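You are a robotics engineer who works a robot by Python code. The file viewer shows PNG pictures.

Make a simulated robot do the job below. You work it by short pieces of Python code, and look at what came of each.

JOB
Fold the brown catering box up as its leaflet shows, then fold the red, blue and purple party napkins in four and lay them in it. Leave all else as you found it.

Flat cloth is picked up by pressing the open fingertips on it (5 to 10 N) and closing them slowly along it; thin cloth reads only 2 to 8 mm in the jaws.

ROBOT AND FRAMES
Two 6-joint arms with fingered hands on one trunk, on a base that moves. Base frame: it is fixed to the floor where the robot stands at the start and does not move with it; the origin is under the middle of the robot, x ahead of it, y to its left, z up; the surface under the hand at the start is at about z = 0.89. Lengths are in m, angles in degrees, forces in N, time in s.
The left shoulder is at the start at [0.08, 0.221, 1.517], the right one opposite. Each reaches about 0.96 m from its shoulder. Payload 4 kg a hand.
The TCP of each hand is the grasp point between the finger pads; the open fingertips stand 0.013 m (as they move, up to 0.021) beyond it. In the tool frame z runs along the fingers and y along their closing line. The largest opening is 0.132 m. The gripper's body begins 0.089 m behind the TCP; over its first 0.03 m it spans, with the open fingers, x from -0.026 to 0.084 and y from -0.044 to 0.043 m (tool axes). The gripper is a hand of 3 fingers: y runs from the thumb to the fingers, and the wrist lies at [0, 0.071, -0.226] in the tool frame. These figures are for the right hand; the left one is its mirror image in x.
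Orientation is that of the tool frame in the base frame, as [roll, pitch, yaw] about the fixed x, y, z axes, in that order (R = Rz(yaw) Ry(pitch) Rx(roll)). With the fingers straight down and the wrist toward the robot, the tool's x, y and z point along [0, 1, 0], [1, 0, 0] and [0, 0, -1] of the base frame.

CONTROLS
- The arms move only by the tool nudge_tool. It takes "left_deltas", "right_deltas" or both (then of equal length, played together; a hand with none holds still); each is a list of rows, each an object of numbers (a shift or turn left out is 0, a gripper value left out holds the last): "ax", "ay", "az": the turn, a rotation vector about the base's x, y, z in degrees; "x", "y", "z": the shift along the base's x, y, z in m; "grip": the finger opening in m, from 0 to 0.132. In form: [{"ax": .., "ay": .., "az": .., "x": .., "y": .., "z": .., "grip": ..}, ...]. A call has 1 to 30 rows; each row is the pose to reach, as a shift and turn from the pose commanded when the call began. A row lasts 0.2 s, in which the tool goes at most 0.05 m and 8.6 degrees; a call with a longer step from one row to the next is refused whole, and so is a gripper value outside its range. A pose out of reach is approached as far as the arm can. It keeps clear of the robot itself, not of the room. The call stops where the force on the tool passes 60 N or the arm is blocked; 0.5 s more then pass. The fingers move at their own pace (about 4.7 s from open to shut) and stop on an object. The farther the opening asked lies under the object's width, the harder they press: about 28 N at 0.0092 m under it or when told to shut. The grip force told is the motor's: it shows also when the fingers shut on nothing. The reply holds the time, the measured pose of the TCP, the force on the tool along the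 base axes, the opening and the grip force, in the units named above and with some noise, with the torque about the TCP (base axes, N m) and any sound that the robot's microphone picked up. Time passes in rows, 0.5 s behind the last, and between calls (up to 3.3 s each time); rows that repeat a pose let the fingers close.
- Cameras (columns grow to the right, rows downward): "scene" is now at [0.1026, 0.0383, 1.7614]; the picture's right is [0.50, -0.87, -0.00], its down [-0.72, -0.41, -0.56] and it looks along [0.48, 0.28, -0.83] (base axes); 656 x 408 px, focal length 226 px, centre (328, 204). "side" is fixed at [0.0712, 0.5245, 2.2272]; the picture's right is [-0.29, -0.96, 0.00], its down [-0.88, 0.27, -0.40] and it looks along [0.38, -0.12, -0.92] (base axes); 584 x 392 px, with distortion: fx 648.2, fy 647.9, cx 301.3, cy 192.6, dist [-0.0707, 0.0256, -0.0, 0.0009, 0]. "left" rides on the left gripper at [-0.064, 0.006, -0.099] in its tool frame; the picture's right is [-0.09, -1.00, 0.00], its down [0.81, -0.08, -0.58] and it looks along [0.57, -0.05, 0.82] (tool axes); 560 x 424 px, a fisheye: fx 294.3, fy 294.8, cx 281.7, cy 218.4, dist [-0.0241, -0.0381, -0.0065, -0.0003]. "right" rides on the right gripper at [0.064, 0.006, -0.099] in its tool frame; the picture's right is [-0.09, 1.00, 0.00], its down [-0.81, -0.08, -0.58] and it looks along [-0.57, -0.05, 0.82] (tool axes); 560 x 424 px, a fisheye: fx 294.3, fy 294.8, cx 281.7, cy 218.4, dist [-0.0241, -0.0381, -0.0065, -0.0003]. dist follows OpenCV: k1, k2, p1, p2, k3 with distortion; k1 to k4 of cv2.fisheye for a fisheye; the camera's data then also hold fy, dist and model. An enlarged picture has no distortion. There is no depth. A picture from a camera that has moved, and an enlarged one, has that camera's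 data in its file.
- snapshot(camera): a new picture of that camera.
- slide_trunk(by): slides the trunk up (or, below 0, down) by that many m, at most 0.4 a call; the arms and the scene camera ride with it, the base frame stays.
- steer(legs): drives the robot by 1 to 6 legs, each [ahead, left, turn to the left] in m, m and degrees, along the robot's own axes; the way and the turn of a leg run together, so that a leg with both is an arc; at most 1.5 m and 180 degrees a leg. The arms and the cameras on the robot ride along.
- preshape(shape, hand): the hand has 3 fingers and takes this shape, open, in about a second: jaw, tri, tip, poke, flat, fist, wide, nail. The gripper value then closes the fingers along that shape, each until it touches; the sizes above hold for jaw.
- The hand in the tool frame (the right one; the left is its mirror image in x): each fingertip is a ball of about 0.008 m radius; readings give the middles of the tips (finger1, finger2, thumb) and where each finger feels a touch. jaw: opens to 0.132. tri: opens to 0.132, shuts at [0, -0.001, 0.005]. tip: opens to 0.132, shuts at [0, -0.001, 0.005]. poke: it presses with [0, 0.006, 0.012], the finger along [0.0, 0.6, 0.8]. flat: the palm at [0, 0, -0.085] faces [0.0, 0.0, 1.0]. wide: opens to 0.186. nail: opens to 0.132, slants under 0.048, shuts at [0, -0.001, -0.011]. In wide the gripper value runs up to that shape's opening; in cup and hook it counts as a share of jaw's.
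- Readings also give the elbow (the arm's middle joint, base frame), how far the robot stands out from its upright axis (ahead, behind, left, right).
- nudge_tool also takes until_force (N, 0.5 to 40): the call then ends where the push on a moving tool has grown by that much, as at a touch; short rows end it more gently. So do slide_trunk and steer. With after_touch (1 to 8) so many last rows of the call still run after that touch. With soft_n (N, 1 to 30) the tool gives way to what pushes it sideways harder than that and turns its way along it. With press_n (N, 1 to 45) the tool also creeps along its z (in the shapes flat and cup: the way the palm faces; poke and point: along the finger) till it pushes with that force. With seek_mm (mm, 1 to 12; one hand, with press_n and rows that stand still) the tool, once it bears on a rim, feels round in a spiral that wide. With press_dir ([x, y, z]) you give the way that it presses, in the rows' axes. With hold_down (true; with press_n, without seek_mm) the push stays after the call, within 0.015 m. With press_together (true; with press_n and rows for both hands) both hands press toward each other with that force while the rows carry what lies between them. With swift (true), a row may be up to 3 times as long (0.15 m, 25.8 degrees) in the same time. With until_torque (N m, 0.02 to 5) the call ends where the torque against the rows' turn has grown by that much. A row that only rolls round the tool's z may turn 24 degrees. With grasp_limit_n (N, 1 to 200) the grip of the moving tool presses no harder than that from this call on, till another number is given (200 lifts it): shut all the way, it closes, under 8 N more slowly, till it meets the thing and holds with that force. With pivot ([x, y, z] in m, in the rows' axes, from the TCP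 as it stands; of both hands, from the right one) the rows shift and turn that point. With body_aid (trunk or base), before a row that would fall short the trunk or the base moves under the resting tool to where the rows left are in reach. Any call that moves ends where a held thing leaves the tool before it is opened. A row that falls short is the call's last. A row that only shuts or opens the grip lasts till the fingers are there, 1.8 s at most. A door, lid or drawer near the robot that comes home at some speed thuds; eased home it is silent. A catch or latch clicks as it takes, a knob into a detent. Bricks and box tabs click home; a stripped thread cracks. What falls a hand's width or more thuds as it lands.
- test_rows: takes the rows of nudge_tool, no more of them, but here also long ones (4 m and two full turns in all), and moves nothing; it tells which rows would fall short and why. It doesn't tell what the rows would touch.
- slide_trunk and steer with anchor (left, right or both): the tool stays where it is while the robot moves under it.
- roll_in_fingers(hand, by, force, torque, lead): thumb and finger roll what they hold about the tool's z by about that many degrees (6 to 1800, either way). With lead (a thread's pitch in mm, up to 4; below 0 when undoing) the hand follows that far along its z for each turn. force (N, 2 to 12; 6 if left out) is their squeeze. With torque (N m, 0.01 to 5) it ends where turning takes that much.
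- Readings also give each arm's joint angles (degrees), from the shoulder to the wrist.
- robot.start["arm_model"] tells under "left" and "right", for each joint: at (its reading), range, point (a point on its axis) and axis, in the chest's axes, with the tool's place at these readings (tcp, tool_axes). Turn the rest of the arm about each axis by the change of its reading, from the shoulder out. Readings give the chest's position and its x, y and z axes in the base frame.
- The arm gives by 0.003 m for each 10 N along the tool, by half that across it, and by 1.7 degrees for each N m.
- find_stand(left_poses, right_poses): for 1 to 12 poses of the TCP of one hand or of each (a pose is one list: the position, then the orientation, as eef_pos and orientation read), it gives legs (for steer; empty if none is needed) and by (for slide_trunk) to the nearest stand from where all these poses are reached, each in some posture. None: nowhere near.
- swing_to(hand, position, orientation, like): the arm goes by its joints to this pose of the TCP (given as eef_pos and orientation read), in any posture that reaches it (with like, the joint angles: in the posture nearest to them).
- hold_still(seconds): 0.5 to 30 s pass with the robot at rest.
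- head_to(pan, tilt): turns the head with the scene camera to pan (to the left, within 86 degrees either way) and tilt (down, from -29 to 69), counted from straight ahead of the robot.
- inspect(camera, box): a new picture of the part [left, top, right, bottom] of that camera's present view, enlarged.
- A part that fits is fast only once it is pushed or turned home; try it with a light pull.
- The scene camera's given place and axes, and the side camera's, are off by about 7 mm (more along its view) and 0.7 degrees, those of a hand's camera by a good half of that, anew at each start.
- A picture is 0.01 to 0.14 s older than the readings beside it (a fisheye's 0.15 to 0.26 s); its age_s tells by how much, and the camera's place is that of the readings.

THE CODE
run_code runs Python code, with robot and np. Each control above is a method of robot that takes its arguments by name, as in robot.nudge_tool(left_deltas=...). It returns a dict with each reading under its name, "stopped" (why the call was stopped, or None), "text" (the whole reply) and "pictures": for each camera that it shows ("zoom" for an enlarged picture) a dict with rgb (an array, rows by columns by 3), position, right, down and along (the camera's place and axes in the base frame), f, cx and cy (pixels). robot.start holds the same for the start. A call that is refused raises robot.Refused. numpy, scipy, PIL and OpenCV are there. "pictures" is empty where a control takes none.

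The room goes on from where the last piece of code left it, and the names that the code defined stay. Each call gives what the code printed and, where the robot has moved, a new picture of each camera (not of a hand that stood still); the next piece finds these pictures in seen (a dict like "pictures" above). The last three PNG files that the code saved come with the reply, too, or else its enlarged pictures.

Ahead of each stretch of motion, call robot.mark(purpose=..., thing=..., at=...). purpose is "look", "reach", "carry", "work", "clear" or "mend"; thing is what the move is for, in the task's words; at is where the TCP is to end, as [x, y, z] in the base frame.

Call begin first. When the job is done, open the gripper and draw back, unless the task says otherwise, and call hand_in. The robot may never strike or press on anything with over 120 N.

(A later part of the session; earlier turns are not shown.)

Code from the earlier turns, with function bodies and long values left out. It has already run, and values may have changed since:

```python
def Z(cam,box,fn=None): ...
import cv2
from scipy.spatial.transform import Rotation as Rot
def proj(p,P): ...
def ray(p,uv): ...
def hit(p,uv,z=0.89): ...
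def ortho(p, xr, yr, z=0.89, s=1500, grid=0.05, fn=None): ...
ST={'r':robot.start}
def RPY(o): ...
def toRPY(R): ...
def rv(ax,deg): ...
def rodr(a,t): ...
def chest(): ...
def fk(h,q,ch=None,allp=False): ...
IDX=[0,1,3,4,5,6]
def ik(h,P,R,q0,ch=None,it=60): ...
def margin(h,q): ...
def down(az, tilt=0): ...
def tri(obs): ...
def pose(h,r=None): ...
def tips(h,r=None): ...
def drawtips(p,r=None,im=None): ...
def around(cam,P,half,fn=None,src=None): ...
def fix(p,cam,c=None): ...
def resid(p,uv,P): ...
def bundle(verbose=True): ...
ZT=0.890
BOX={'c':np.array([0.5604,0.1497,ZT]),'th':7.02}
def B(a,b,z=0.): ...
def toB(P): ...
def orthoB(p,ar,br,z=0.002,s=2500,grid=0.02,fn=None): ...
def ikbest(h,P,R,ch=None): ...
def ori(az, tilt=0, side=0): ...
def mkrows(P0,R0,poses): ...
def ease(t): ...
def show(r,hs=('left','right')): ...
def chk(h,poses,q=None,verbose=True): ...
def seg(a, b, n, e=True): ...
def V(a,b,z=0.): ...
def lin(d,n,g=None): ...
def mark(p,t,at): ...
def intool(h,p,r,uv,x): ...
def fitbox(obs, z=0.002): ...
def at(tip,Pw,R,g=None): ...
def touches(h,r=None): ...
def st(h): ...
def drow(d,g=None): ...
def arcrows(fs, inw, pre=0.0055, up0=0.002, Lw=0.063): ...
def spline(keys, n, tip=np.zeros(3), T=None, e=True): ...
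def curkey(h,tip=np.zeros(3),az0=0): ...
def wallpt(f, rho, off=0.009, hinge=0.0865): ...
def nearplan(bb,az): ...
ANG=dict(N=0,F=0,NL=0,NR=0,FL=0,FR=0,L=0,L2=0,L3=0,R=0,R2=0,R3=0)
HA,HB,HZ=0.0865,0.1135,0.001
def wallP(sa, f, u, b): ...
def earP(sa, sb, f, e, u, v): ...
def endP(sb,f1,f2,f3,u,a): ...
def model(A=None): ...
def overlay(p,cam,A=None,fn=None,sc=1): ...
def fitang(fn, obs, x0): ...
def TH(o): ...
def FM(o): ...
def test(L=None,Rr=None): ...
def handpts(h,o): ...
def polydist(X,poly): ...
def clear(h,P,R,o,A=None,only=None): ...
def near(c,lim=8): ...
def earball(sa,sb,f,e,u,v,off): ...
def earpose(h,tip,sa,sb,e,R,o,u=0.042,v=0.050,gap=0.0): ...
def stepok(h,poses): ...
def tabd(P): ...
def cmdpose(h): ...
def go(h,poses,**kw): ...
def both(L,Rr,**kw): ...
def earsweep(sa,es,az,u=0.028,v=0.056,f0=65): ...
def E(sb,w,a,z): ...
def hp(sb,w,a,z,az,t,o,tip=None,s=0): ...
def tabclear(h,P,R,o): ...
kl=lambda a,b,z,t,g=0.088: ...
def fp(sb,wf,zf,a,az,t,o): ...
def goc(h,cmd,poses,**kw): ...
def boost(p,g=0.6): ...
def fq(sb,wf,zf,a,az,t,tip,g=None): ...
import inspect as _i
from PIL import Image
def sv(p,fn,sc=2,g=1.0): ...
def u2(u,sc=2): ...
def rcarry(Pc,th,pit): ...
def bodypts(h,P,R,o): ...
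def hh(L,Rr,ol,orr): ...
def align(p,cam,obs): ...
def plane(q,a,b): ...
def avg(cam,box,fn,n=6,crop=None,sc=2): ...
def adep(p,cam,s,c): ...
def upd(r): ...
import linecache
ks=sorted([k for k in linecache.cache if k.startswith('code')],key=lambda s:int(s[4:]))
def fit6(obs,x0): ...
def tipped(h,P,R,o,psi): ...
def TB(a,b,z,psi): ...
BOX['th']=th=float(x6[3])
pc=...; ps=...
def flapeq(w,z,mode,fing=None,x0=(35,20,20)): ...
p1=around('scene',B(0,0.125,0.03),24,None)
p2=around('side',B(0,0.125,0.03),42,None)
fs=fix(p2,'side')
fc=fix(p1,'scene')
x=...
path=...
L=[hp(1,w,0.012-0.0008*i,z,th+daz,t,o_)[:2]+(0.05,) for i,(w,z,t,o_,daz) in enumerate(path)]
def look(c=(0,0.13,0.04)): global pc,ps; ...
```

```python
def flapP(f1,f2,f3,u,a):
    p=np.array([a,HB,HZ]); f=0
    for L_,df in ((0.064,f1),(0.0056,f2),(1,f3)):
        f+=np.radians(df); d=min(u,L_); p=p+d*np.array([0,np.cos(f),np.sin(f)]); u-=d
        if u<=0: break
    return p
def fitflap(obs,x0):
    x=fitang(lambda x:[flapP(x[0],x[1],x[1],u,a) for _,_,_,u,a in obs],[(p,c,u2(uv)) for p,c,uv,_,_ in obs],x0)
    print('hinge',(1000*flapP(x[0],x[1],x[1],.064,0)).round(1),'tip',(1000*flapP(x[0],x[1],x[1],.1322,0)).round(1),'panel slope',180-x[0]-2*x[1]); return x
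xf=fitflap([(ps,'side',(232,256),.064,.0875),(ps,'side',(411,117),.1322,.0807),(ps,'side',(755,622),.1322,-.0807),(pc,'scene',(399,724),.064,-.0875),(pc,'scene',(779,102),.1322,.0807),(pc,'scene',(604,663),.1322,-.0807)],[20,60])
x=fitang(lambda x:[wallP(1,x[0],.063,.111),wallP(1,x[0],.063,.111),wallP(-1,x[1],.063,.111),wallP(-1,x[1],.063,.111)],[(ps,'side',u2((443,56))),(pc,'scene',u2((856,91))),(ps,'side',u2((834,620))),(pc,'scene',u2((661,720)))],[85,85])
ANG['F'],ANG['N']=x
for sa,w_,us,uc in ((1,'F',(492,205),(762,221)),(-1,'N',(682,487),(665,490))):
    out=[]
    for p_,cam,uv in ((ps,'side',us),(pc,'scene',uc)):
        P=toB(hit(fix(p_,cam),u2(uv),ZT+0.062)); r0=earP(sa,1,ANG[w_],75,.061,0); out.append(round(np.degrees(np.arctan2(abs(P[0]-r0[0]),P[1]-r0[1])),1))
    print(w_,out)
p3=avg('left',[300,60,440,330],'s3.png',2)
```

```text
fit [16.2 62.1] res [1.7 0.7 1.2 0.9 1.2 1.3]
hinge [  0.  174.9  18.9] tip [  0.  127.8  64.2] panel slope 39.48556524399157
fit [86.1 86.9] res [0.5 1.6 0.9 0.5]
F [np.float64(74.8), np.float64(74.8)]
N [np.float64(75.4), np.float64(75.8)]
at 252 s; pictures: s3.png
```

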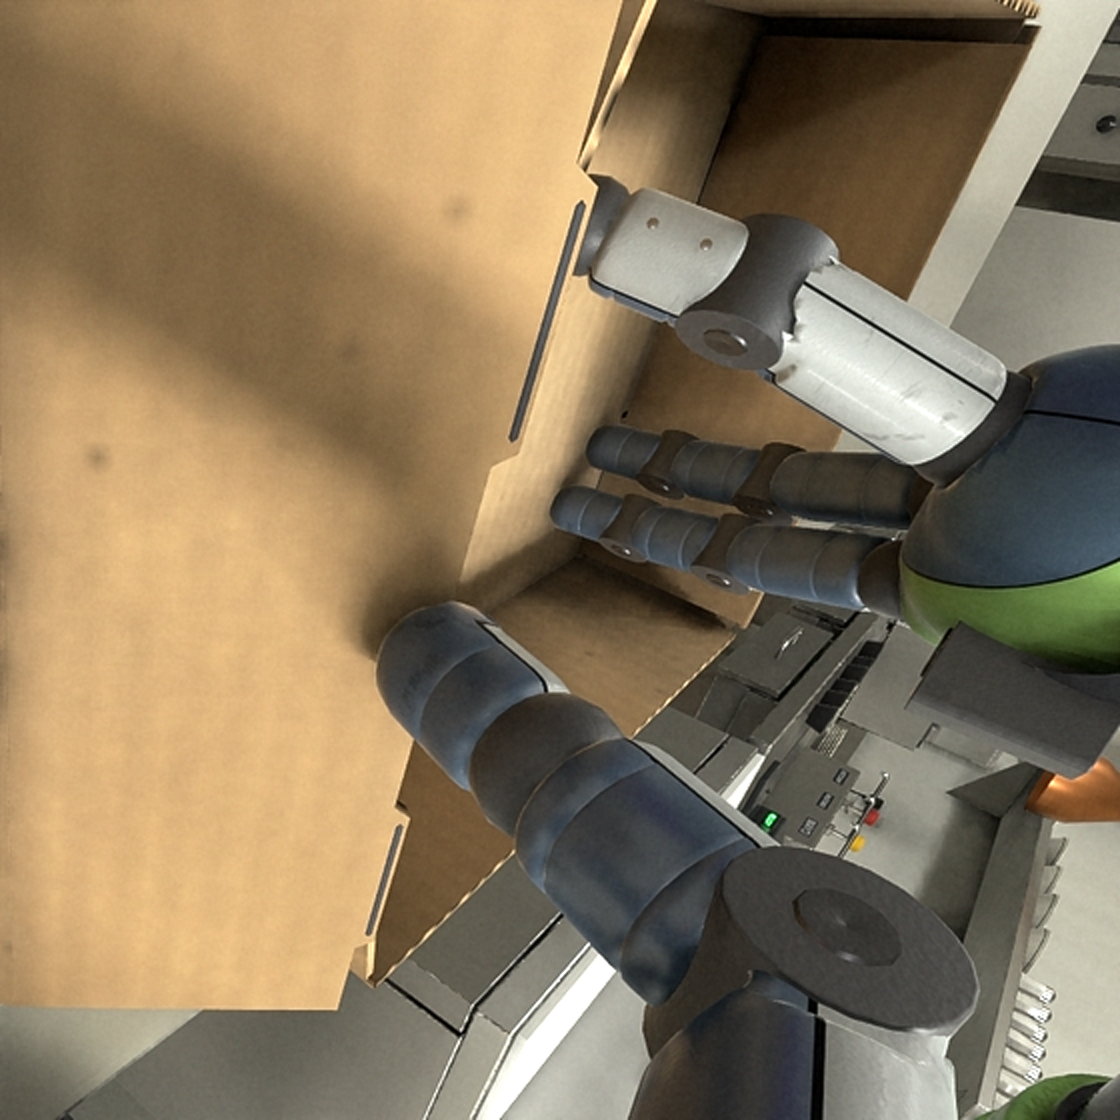

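```python
def rollpose(f1,slope,rel,o,a=0.003,off=0.0095,az=None):
    r1=np.radians(f1); ex=np.array([-np.cos(r1),np.sin(r1)]); ey=np.array([np.sin(r1),np.cos(r1)]); O=np.array([0,HZ])
    F=O+rel[0]*ex-rel[1]*ey; f2=np.radians(f1+(180-f1-slope)/2)
    h3=O+0.064*ex+0.0056*np.array([-np.cos(f2),np.sin(f2)]); d=np.array([np.cos(np.radians(slope)),np.sin(np.radians(slope))]); n=np.array([-d[1],d[0]])
    D=o+0.0168; q=h3+off*n-F; s=-(q@d)+np.sqrt((q@d)**2-q@q+D*D); T=h3+off*n+s*d
    t=np.degrees(np.arctan2(T[1]-F[1],T[0]-F[0]))+0.85
    R=ori(BOX['th']+90 if az is None else az,t,0)
    return (E(1,F[0],a,F[1])-R@FM(o),R,o),(np.round(1000*F,1).tolist(),np.round(1000*T,1).tolist(),round(1000*s,1),round(t,1))
print(rollpose(16.2,39.5,(.0712,.0006),0.0502)[1],curkey('left',az0=104)[1:])
L=[]
for f1,sl,rel,o_ in [(18.5,36,(.0706,.001),.047),(21.5,32,(.0703,.0015),.0445),(25,29,(.070,.002),.044),(29,26,(.0695,.003),.044),(33.5,23.3,(.0688,.0042),.044),(38,21.5,(.0675,.006),.044)]:
    P_,info=rollpose(f1,sl,rel,o_); L.append(P_[:2]+(0.044,)); print(info)
chk('left',L)
if stepok('left',L) and test(L):
    mark('work','brown catering box',L[-1][0]); r=go('left',L,until_force=12); st('left'); st('right'); look()
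```

```text
([-68.5, 20.3], [-22.9, 69.4], np.float64(59.2), np.float64(47.9)) (np.float64(104.1), np.float64(45.9), np.float64(1.1147944336595174e-15), None)
([-67.3, 22.5], [-21.9, 67.4], np.float64(55.8), np.float64(45.6))
([-66.0, 25.4], [-20.2, 66.1], np.float64(52.9), np.float64(42.6))
([-64.3, 28.8], [-17.2, 67.2], np.float64(52.1), np.float64(40.1))
([-62.2, 32.1], [-13.7, 68.7], np.float64(51.5), np.float64(37.9))
([-59.7, 35.5], [-10.1, 70.7], np.float64(50.7), np.float64(36.2))
([-56.9, 37.8], [-7.2, 72.9], np.float64(49.3), np.float64(36.0))
left bad [] min margin 6.0 end [  31.   13.   72.   74. -105.   80.]
left max step [0.004 3.032] 6
t 253.9 stop: None
   left tcpB [  3.1 151.2  59.2] tipsB [[15.7, 176.2, 34.7], [-8.9, 176.0, 35.3], [2.8, 124.1, 74.9]] 
   touch [[13.8, 171.7, 27.1], [-8.4, 170.0, 28.4], [2.5, 117.0, 67.9]] F(B) [4.8 4.8 3.3] open 0.049 gf 16.0
t 253.9 stop: None
   right tcpB [  1.9 -20.2  12.9] tipsB [[-34.6, -86.8, 9.3], [-54.0, -71.8, 7.9], [47.8, 39.3, 8.4]] 
   touch [[-37.2, -87.2, 2.0], [-54.8, -73.4, 2.3], [48.1, 38.6, 2.2]] F(B) [-4.4 -4.  23.4] open 0.1308 gf 0.0
at 254 s; pictures: scene, left, side, s1.png, s2.png
```

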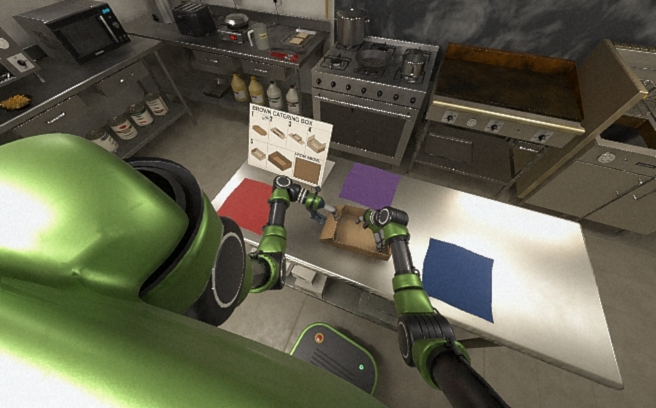

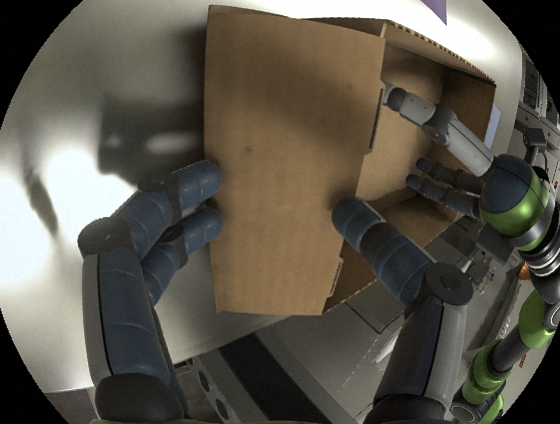

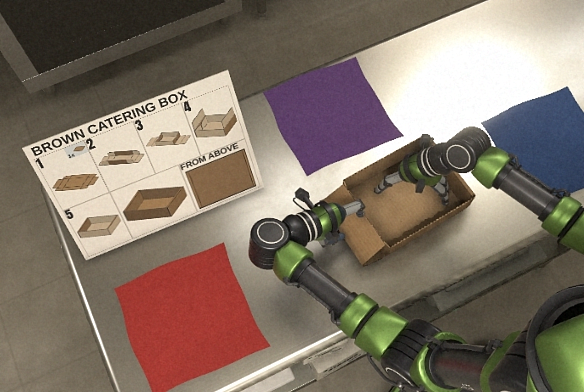

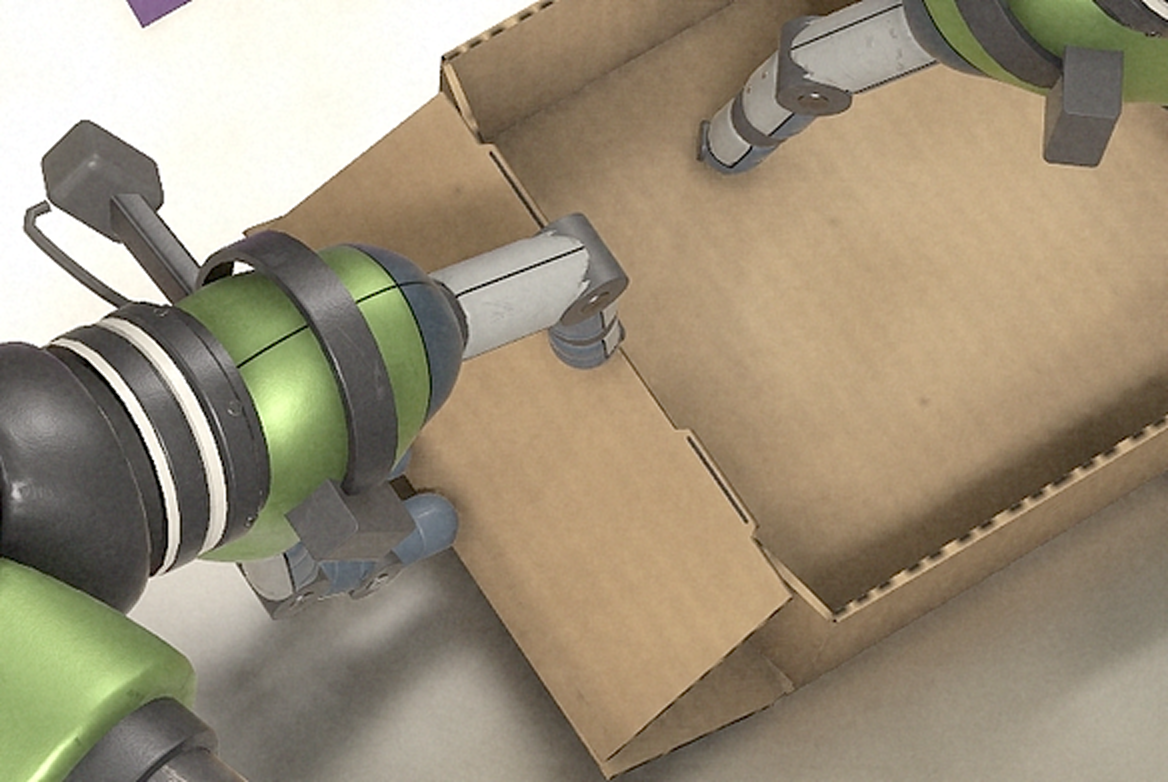

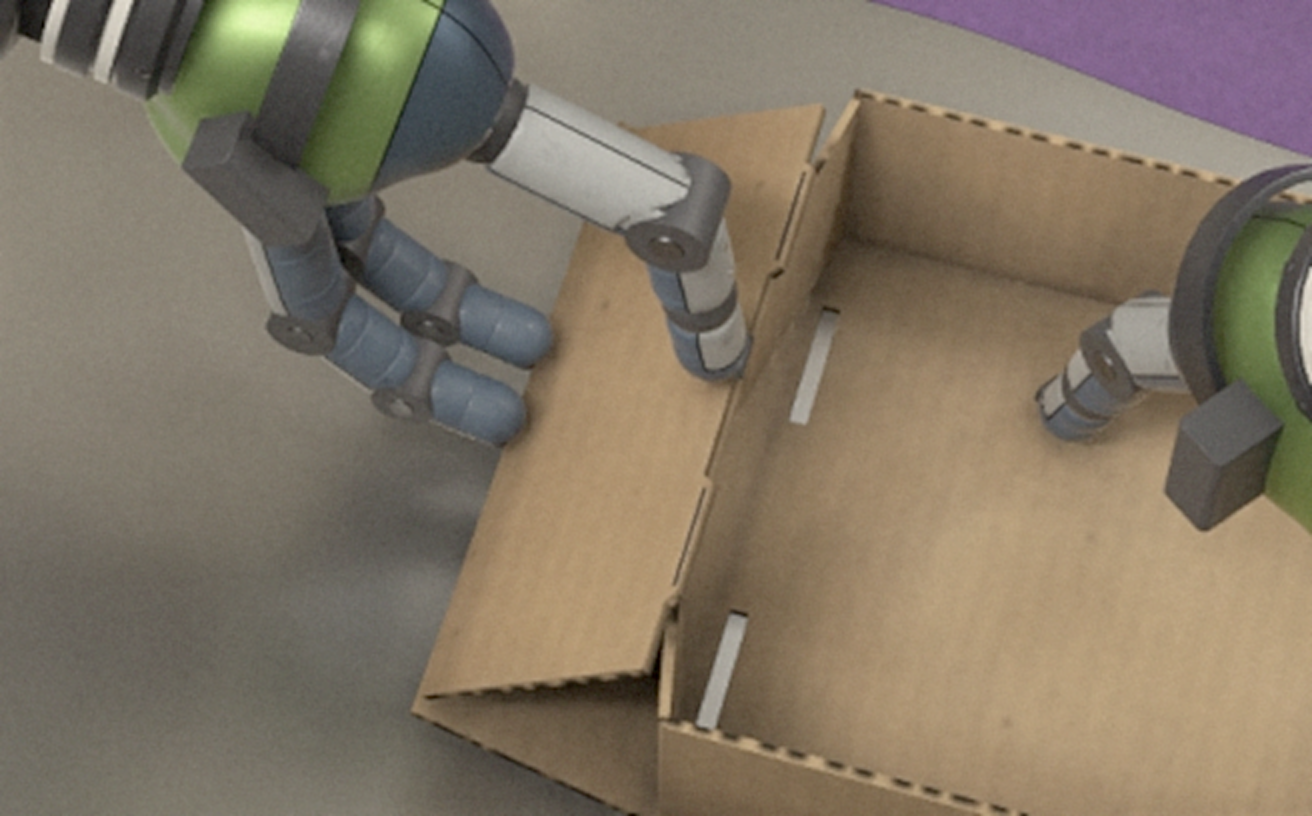

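```python
xf=fitflap([(ps,'side',(246,232),.064,.0875),(ps,'side',(612,779),.064,-.0875),(ps,'side',(441,92),.1322,.0807),(ps,'side',(792,595),.1322,-.0807),(pc,'scene',(414,711),.064,-.0875),(pc,'scene',(823,105),.1322,.0807),(pc,'scene',(646,669),.1322,-.0807)],[25,60])
x=fitang(lambda x:[wallP(1,x[0],.063,.111),wallP(1,x[0],.063,.111),wallP(-1,x[1],.063,.111),wallP(-1,x[1],.063,.111)],[(ps,'side',u2((445,57))),(pc,'scene',u2((858,93))),(ps,'side',u2((835,620))),(pc,'scene',u2((663,722)))],[85,85])
ANG['F'],ANG['N']=x
for sa,w_,us,uc,rs,rc in ((1,'F',(481,140),(817,166),(446,62),(856,98)),(-1,'N',(757,540),(670,612),(831,617),(665,716))):
    out=[]
    for p_,cam,uv,ur in ((ps,'side',us,rs),(pc,'scene',uc,rc)):
        P=toB(hit(fix(p_,cam),u2(uv),ZT+0.062)); r0=toB(hit(fix(p_,cam),u2(ur),ZT+0.062)); out.append(round(np.degrees(np.arctan2(abs(P[0]-r0[0]),P[1]-r0[1])),1))
    print(w_,out)
p3=around('right',B(0,0.125,0.025),70,None); Image.fromarray(cv2.resize(boost(p3,0.55),None,fx=2,fy=2,interpolation=cv2.INTER_CUBIC)).save('s3.png')
r=robot.snapshot(camera='right'); Image.fromarray(cv2.resize(boost(r['pictures']['right'],0.6),None,fx=2,fy=2,interpolation=cv2.INTER_CUBIC)).save('s2.png')
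```

```text
fit [25.8 61.4] res [1.1 2.3 0.6 0.4 1.  2.  1.2]
hinge [  0.  171.1  28.9] tip [  0.  118.   67.1] panel slope 31.435312434613124
fit [86.5 86.7] res [0.8 1.7 0.7 0.5]
F [np.float64(79.4), np.float64(78.8)]
N [np.float64(80.9), np.float64(77.2)]
at 254 s; pictures: s3.png, s2.png
```

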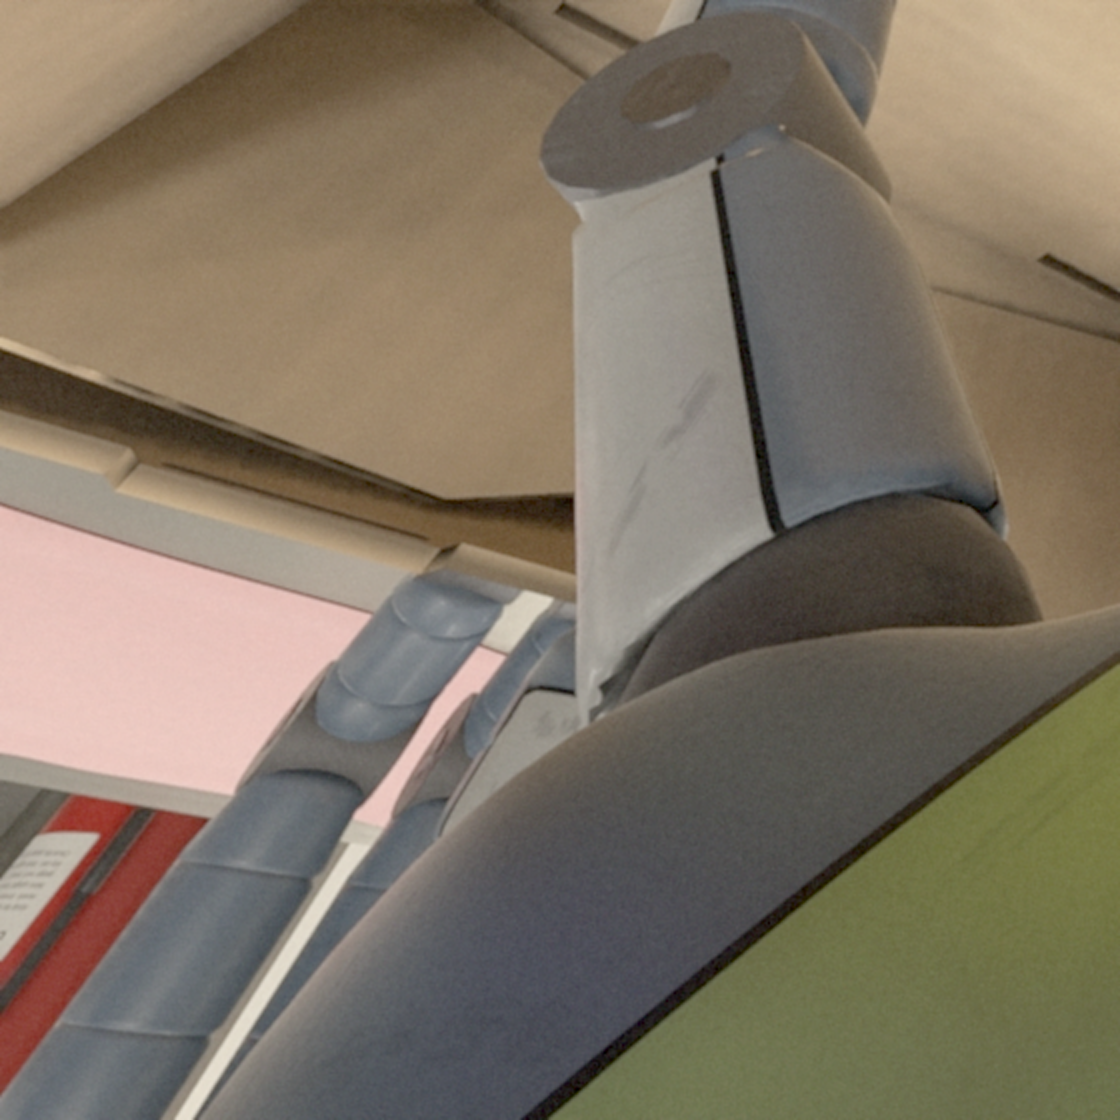

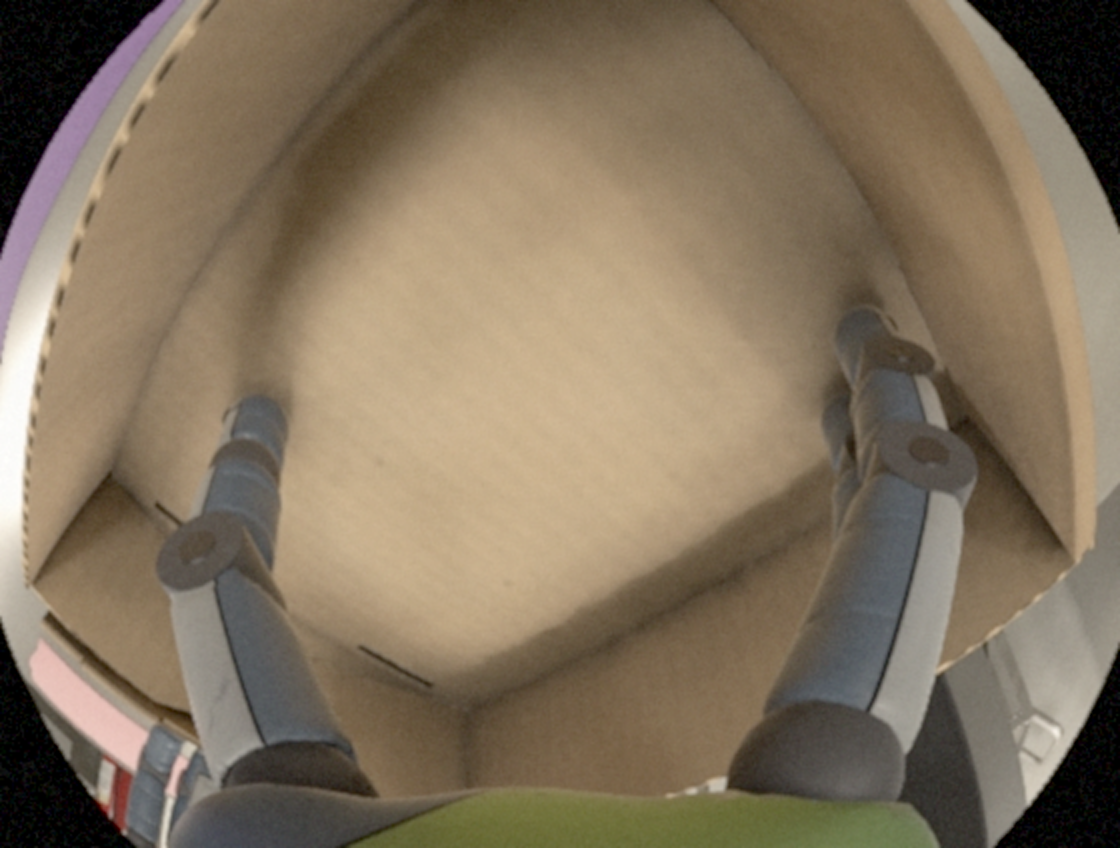

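```python
def h3of(f1,slope):
    r1=np.radians(f1); f2=np.radians(f1+(180-f1-slope)/2)
    return np.array([-0.064*np.cos(r1)-0.0056*np.cos(f2),HZ+0.064*np.sin(r1)+0.0056*np.sin(f2)])
cmdL=L[-1][:2]
Pm,Rm=pose('left'); H0=h3of(25.8,31.4); s0=31.4
def panelmove(f1,slope,Pm=Pm,Rm=Rm,H0=H0,s0=s0):
    H=h3of(f1,slope); M=rv(V(-1,0,0),slope-s0)
    return (E(1,H[0],0,H[1])+M@(Pm-E(1,H0[0],0,H0[1])),M@Rm,None)
L2=[]
for f1,wc,zc in [(26.5,-.008,.0615),(28.5,-.007,.060),(31.5,-.006,.060),(35,-.005,.0605),(39,-.005,.061),(43,-.005,.062)]:
    H=h3of(f1,25); sl=np.degrees(np.arctan2(zc-H[1],wc-H[0])); L2.append(panelmove(f1,sl))
    P_,R_,_=L2[-1]; print(f1,round(sl,1),(1000*toB(P_+R_@np.array(ST['r']['left_fingertips'][2]))).round(1),(1000*toB(P_+R_@np.array(ST['r']['left_fingertips'][0]))).round(1))
print('cmd-meas',1000*(toB(cmdL[0])-toB(Pm)),np.degrees(Rot.from_matrix(cmdL[1]@Rm.T).as_rotvec())@rv([0,0,1],th))
chk('left',L2)
mark('work','brown catering box',L2[-1][0]); r=goc('left',cmdL,L2,until_force=14); st('left'); look()
```

```text
26.5 28.2 [  2.8 121.3  72.9] [ 15.7 175.6  35.7]
28.5 25.0 [  2.8 118.   72. ] [ 15.7 174.3  38. ]
31.5 22.5 [  2.8 114.6  72.6] [ 15.7 172.3  41.1]
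35 20.1 [  2.8 110.9  73.7] [ 15.7 169.8  44.5]
39 17.8 [  2.8 106.7  75. ] [ 15.7 166.8  48.2]
43 16.1 [  2.8 102.7  76.6] [ 15.7 163.6  51.6]
cmd-meas [-0.1173 -2.1417  0.3233] [-0.3417  0.2004  0.1233]
left bad [] min margin 10.8 end [  24.    9.   86.   61. -101.   89.]
  EXTRA stopped in row 6 (left hand) the held thing left the tool; the commanded pose is now the measured one
t 255.5 stop: stopped in row 6 (left hand): the held thing left the tool; the commanded pose is now the measured one
   left tcpB [  2.3 133.6  67.5] tipsB [[14.0, 162.1, 50.3], [-8.8, 162.6, 50.1], [2.1, 101.2, 74.7]] 
   touch [[13.7, 155.9, 46.2], [-11.6, 158.1, 43.9], None] F(B) [ 1.8 -0.1  3.6] open 0.0478 gf 0.1
  >> stopped in row 6 (left hand): the held thing left the tool; the commanded pose is now the measured one
at 256 s; pictures: scene, left, side, s1.png, s2.png
```

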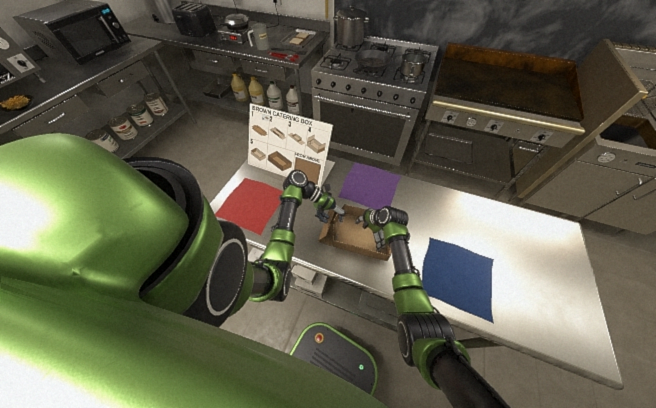

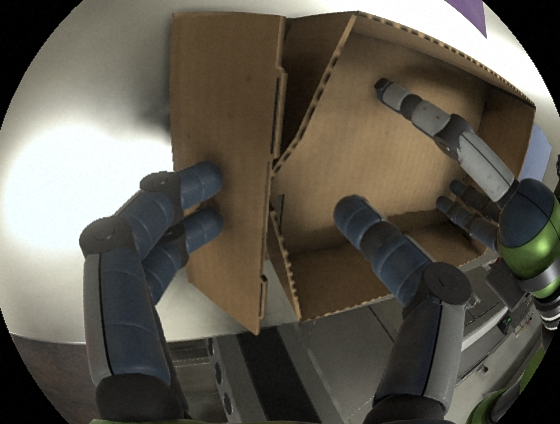

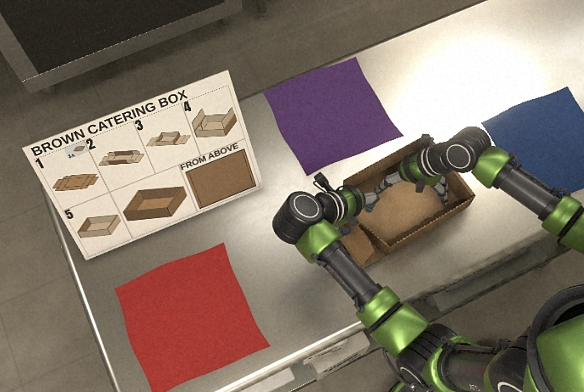

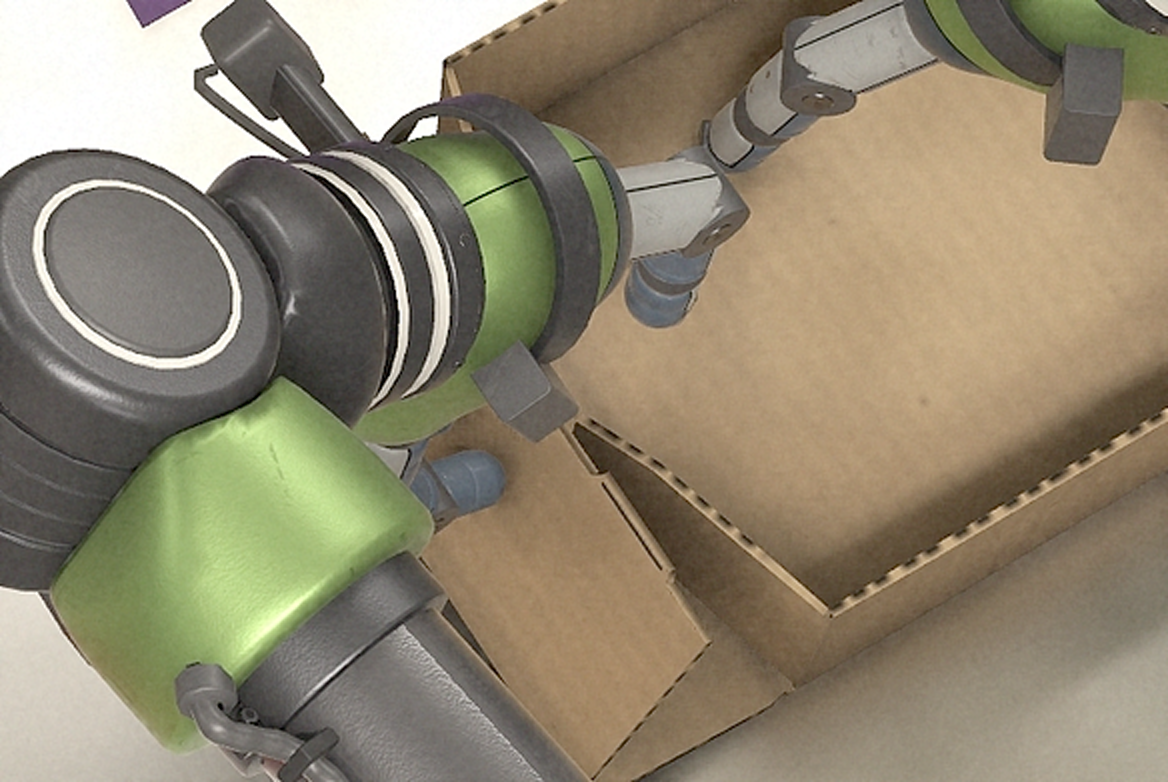

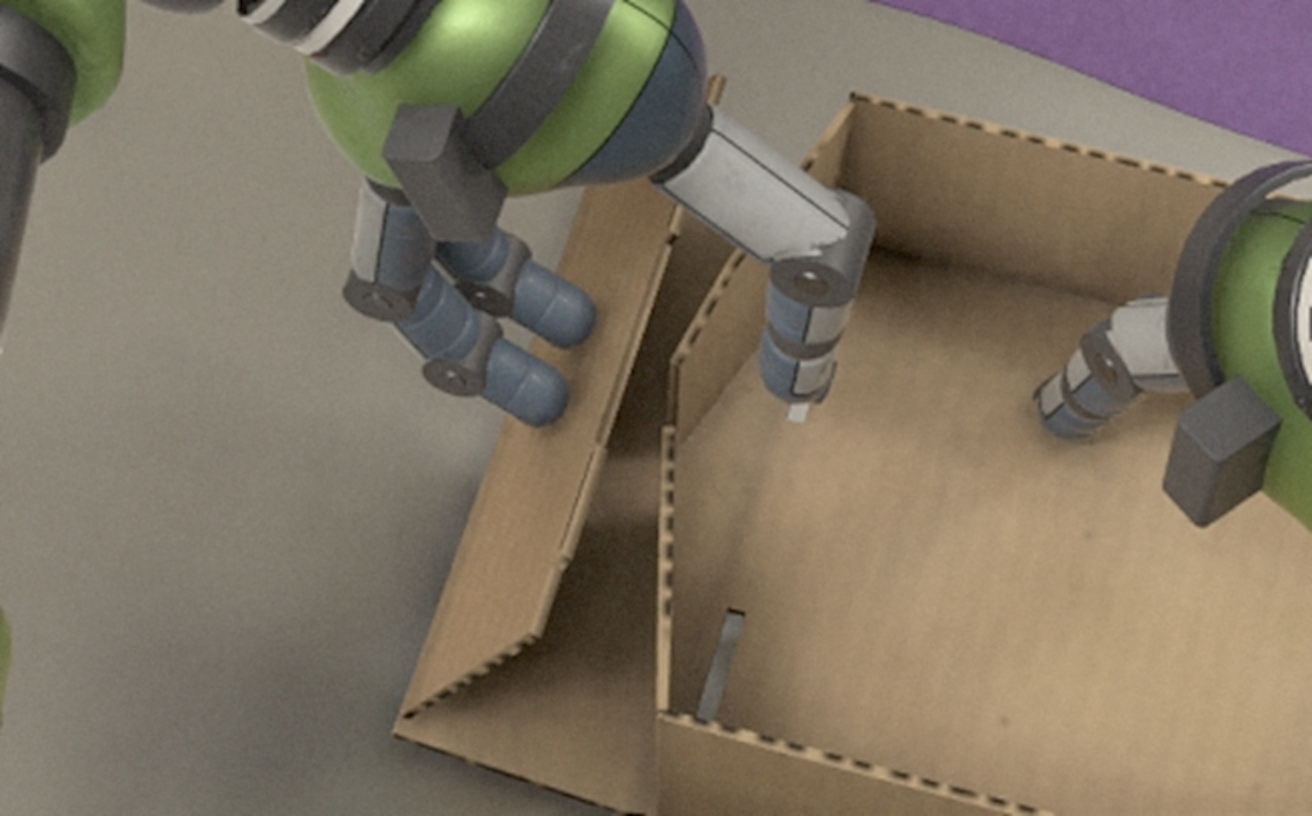

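```python
xf=fitflap([(ps,'side',(711,642),.1322,-.0807),(pc,'scene',(396,734),.064,-.0875),(pc,'scene',(538,636),.1322,-.0807),(pc,'scene',(718,76),.1322,.0807)],[15,50])
x=fitang(lambda x:[wallP(1,x[0],.063,.111),wallP(1,x[0],.063,.111),wallP(-1,x[1],.063,.111),wallP(-1,x[1],.063,.111),earP(1,1,x[0],x[2],.045,.082),earP(-1,1,x[1],x[3],.045,.082),earP(-1,1,x[1],x[3],.045,.082)],[(ps,'side',u2((446,61))),(pc,'scene',u2((853,95))),(ps,'side',u2((831,614))),(pc,'scene',u2((664,714))),(pc,'scene',u2((676,362))),(pc,'scene',u2((669,428))),(ps,'side',u2((582,420)))],[87,87,75,75])
ANG['F'],ANG['N'],ANG['FL'],ANG['NL']=x; ANG.update(L=xf[0],L2=xf[1],L3=xf[1])
o=0.055
def ypose(w,z,a,t,s,az=None): return hp(1,w,a,z,th+90 if az is None else az,t,o,s=s)
for w,z,a,t,s in [(-.040,.03,.010,-12,-30),(-.03,.03,.010,-12,-30),(-.015,.03,.010,-12,-30),(0,.034,.010,-11,-28),(.02,.045,.008,-6,-20),(.04,.055,.005,2,-10),(.061,.062,.003,8,0)]:
    P_=ypose(w,z,a,t,s); q,e=ikbest('left',P_[0],P_[1])
    print(w,q[IDX].round(0),round(e,3),'F',(1000*toB(P_[0]+P_[1]@FM(o))).round(0),'j1',(1000*toB(P_[0]+P_[1]@np.array([0,-.042,-.014]))).round(0),'j2',(1000*toB(P_[0]+P_[1]@np.array([0,-.052,-.047]))).round(0),near(clear('left',*P_,None,['NL','FL']),30),hh(P_,pose('right'),o,0.132))
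```

```text
fit [12.2 56.1] res [0.6 0.1 0.7 0.2]
hinge [  0.  176.   14.6] tip [  0.  142.7  71.4] panel slope 55.5508674370779
fit [87.2 88.5 73.7 75.9] res [0.6 1.4 0.8 0.8 0.3 1.2 0.6]
-0.04 [ 16.  -8. 104.  32. -73.  71.] 0.0 F [ 10. 224.  44.] j1 [  1. 145.  44.] j2 [-16. 129.  70.] {'NL': (-0.9, 'th1.4'), 'FL': (3.7, 'th1.0'), 'table': (22.0, 'th0.0')} (np.float64(95.2), 'th2.0', 'th1.8')
-0.03 [ 15.  -8. 104.  31. -73.  72.] 0.0 F [ 10. 214.  44.] j1 [  1. 135.  44.] j2 [-16. 119.  70.] {'NL': (-4.5, 'th1.2'), 'FL': (-3.1, 'th0.6'), 'table': (22.0, 'th0.0')} (np.float64(86.3), 'th2.0', 'th2.0')
-0.015 [ 12.  -8. 104.  30. -71.  75.] 0.0 F [ 10. 199.  44.] j1 [  1. 120.  44.] j2 [-16. 104.  70.] {'NL': (4.7, 'th1.0'), 'FL': (-4.0, 'th0.0'), 'table': (22.0, 'th0.0')} (np.float64(73.5), 'th2.0', 'th2.0')
0 [ 10.  -7. 104.  30. -73.  79.] 0.0 F [ 10. 184.  47.] j1 [  2. 105.  49.] j2 [-14.  89.  75.] {'NL': (16.0, 'th0.0'), 'FL': (10.5, 'th0.0'), 'table': (26.0, 'th0.0')} (np.float64(61.5), 'th2.0', 'th2.0')
0.02 [ 10.  -3. 102.  33. -80.  86.] 0.0 F [  8. 165.  52.] j1 [ 2. 86. 61.] j2 [-9. 73. 91.] {'NL': (25.8, 'f20.0'), 'FL': (23.5, 'f10.0')} (np.float64(47.6), 'th2.0', 'th2.4')
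0.04 [ 12.   3.  97.  41. -88.  92.] 0.0 F [  5. 145.  52.] j1 [ 2. 68. 73.] j2 [ -4.  60. 106.] {'NL': (5.3, 'f20.0'), 'FL': (4.0, 'f10.0')} (np.float64(31.3), 'th2.0', 'palm')
0.061 [ 12.   8.  90.  48. -94.  97.] 0.0 F [  3. 123.  51.] j1 [ 3. 49. 81.] j2 [  3.  44. 115.] {'NL': (-2.1, 'f20.2'), 'FL': (-2.6, 'f10.2')} (np.float64(12.9), 'th2.0', 'palm')
at 256 s; pictures: none, as the robot has not moved
```

```python
o=0.047; tp=TH(o); k0=curkey('left',tp,az0=104); print(k0[1:],1000*toB(k0[0]))
az=th+90
keys=[k0,(E(1,-.015,.003,.076),az,17,-5,o),(E(1,-.037,.004,.066),az,10,-13,o),(E(1,-.040,.005,.045),az,5,-19,o),(E(1,-.038,.0052,.033),az,3,-21,o)]
L=spline(keys,11,tp); L=[(P_,R_,None) for P_,R_,g in L]
for P_,R_,g in L: print((1000*toB(P_+R_@tp)).round(0),(1000*toB(P_+R_@FM(o))).round(0),near(clear('left',P_,R_,o,None,['NL','FL']),12))
chk('left',L)
if stepok('left',L) and test(L):
    mark('mend','brown catering box',L[-1][0]); r=go('left',L); st('left'); look()
    p3=avg('left',[250,100,430,330],'s3.png',2)
```

```text
(np.float64(104.08783525195273), np.float64(20.499706352611632), np.float64(-0.32028239997406516), None) [  2.2173 101.9027  75.0649]
[  2. 107.  75.] [  3. 167.  53.] {}
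[  3. 115.  76.] [  3. 174.  54.] {}
[  3. 123.  76.] [  3. 184.  55.] {}
[  3. 132.  76.] [  3. 193.  57.] {}
[  3. 142.  73.] [  4. 204.  57.] {}
[  4. 149.  68.] [  4. 212.  55.] {}
[  4. 152.  61.] [  5. 215.  51.] {}
[  5. 153.  51.] [  5. 217.  43.] {'FL': (10.6, 'th0.2')}
[  5. 153.  42.] [  5. 217.  36.] {'NL': (11.7, 'th0.8'), 'FL': (8.9, 'th0.6')}
[  5. 153.  37.] [  6. 216.  32.] {'NL': (8.1, 'th1.0'), 'FL': (7.3, 'th0.8')}
[  5. 152.  33.] [  6. 215.  29.] {'NL': (5.2, 'th1.2'), 'FL': (6.2, 'th1.0')}
left bad [] min margin 14.2 end [ 24.  -3.  98.  46. -84.  73.]
left max step [0.01  4.261] 11
t 259.6 stop: None
   left tcpB [  4.6 185.   33.6] tipsB [[17.2, 215.1, 30.9], [-5.0, 214.4, 23.2], [5.9, 153.4, 32.1]] 
   touch [] F(B) [ 0.9 -1.4  2.9] open 0.0441 gf 0.1
at 260 s; pictures: scene, left, side, s1.png, s2.png, s3.png
```

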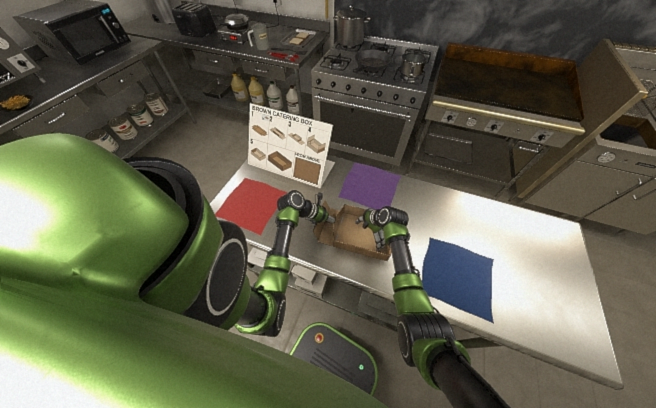

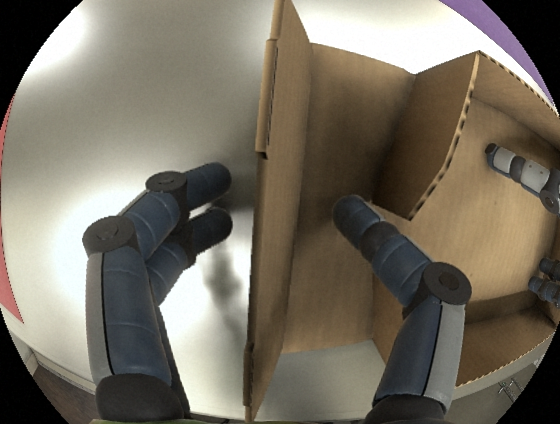

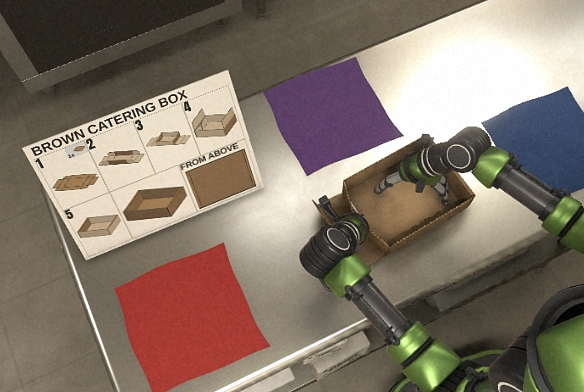

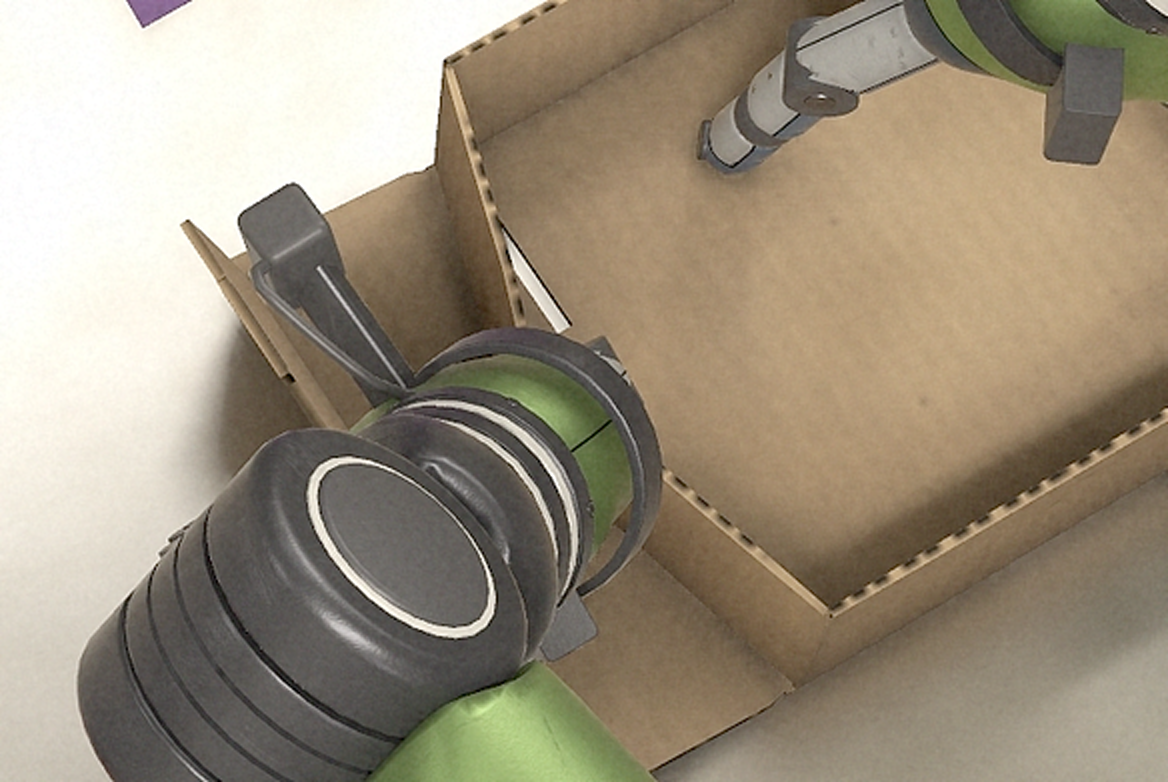

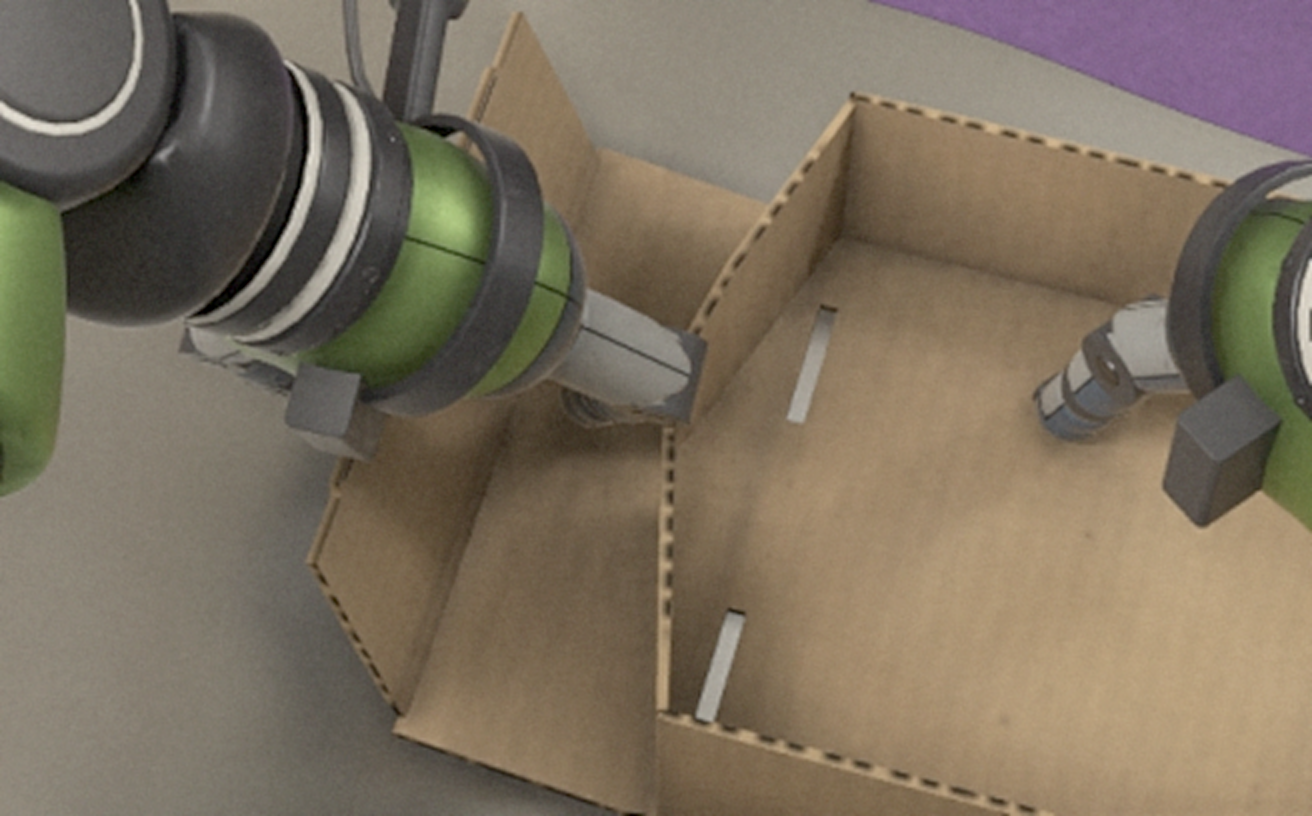

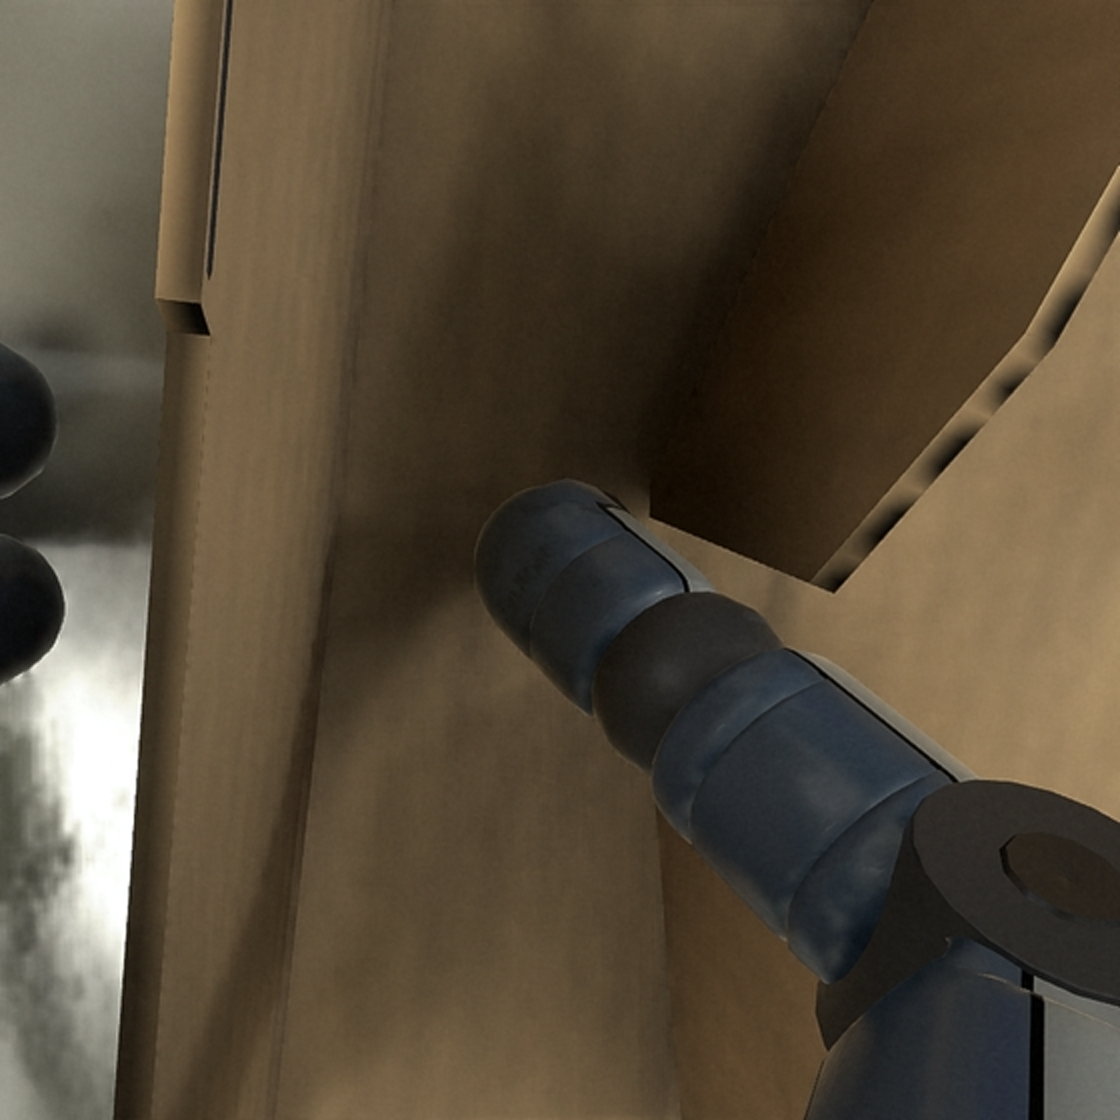

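```python
o=0.044; tp=TH(o); k0=curkey('left',tp,az0=104)
keys=[k0,(E(1,-.012,.0052,.033),az,3,-21,o),(E(1,.001,.005,.037),az,3,-20,o),(E(1,.013,.004,.043),az,3,-15,o)]
L=[(P_,R_,None) for P_,R_,g in spline(keys,9,tp)]
chk('left',L)
if stepok('left',L) and test(L):
    mark('work','brown catering box',L[-1][0]); r=go('left',L,until_force=12); st('left'); look()
```

```text
left bad [] min margin 30.1 end [ 16.  -1.  98.  43. -85.  85.]
left max step [0.008 2.073] 9
t 262.6 stop: None
   left tcpB [  4.  135.   46.8] tipsB [[16.3, 166.2, 44.1], [-5.8, 171.6, 37.0], [4.8, 103.1, 43.5]] 
   touch [[15.1, 164.6, 35.2], [-7.0, 169.1, 28.5], None] F(B) [1.1 9.1 5.5] open 0.0467 gf 0.2
at 263 s; pictures: scene, left, side, s1.png, s2.png
```

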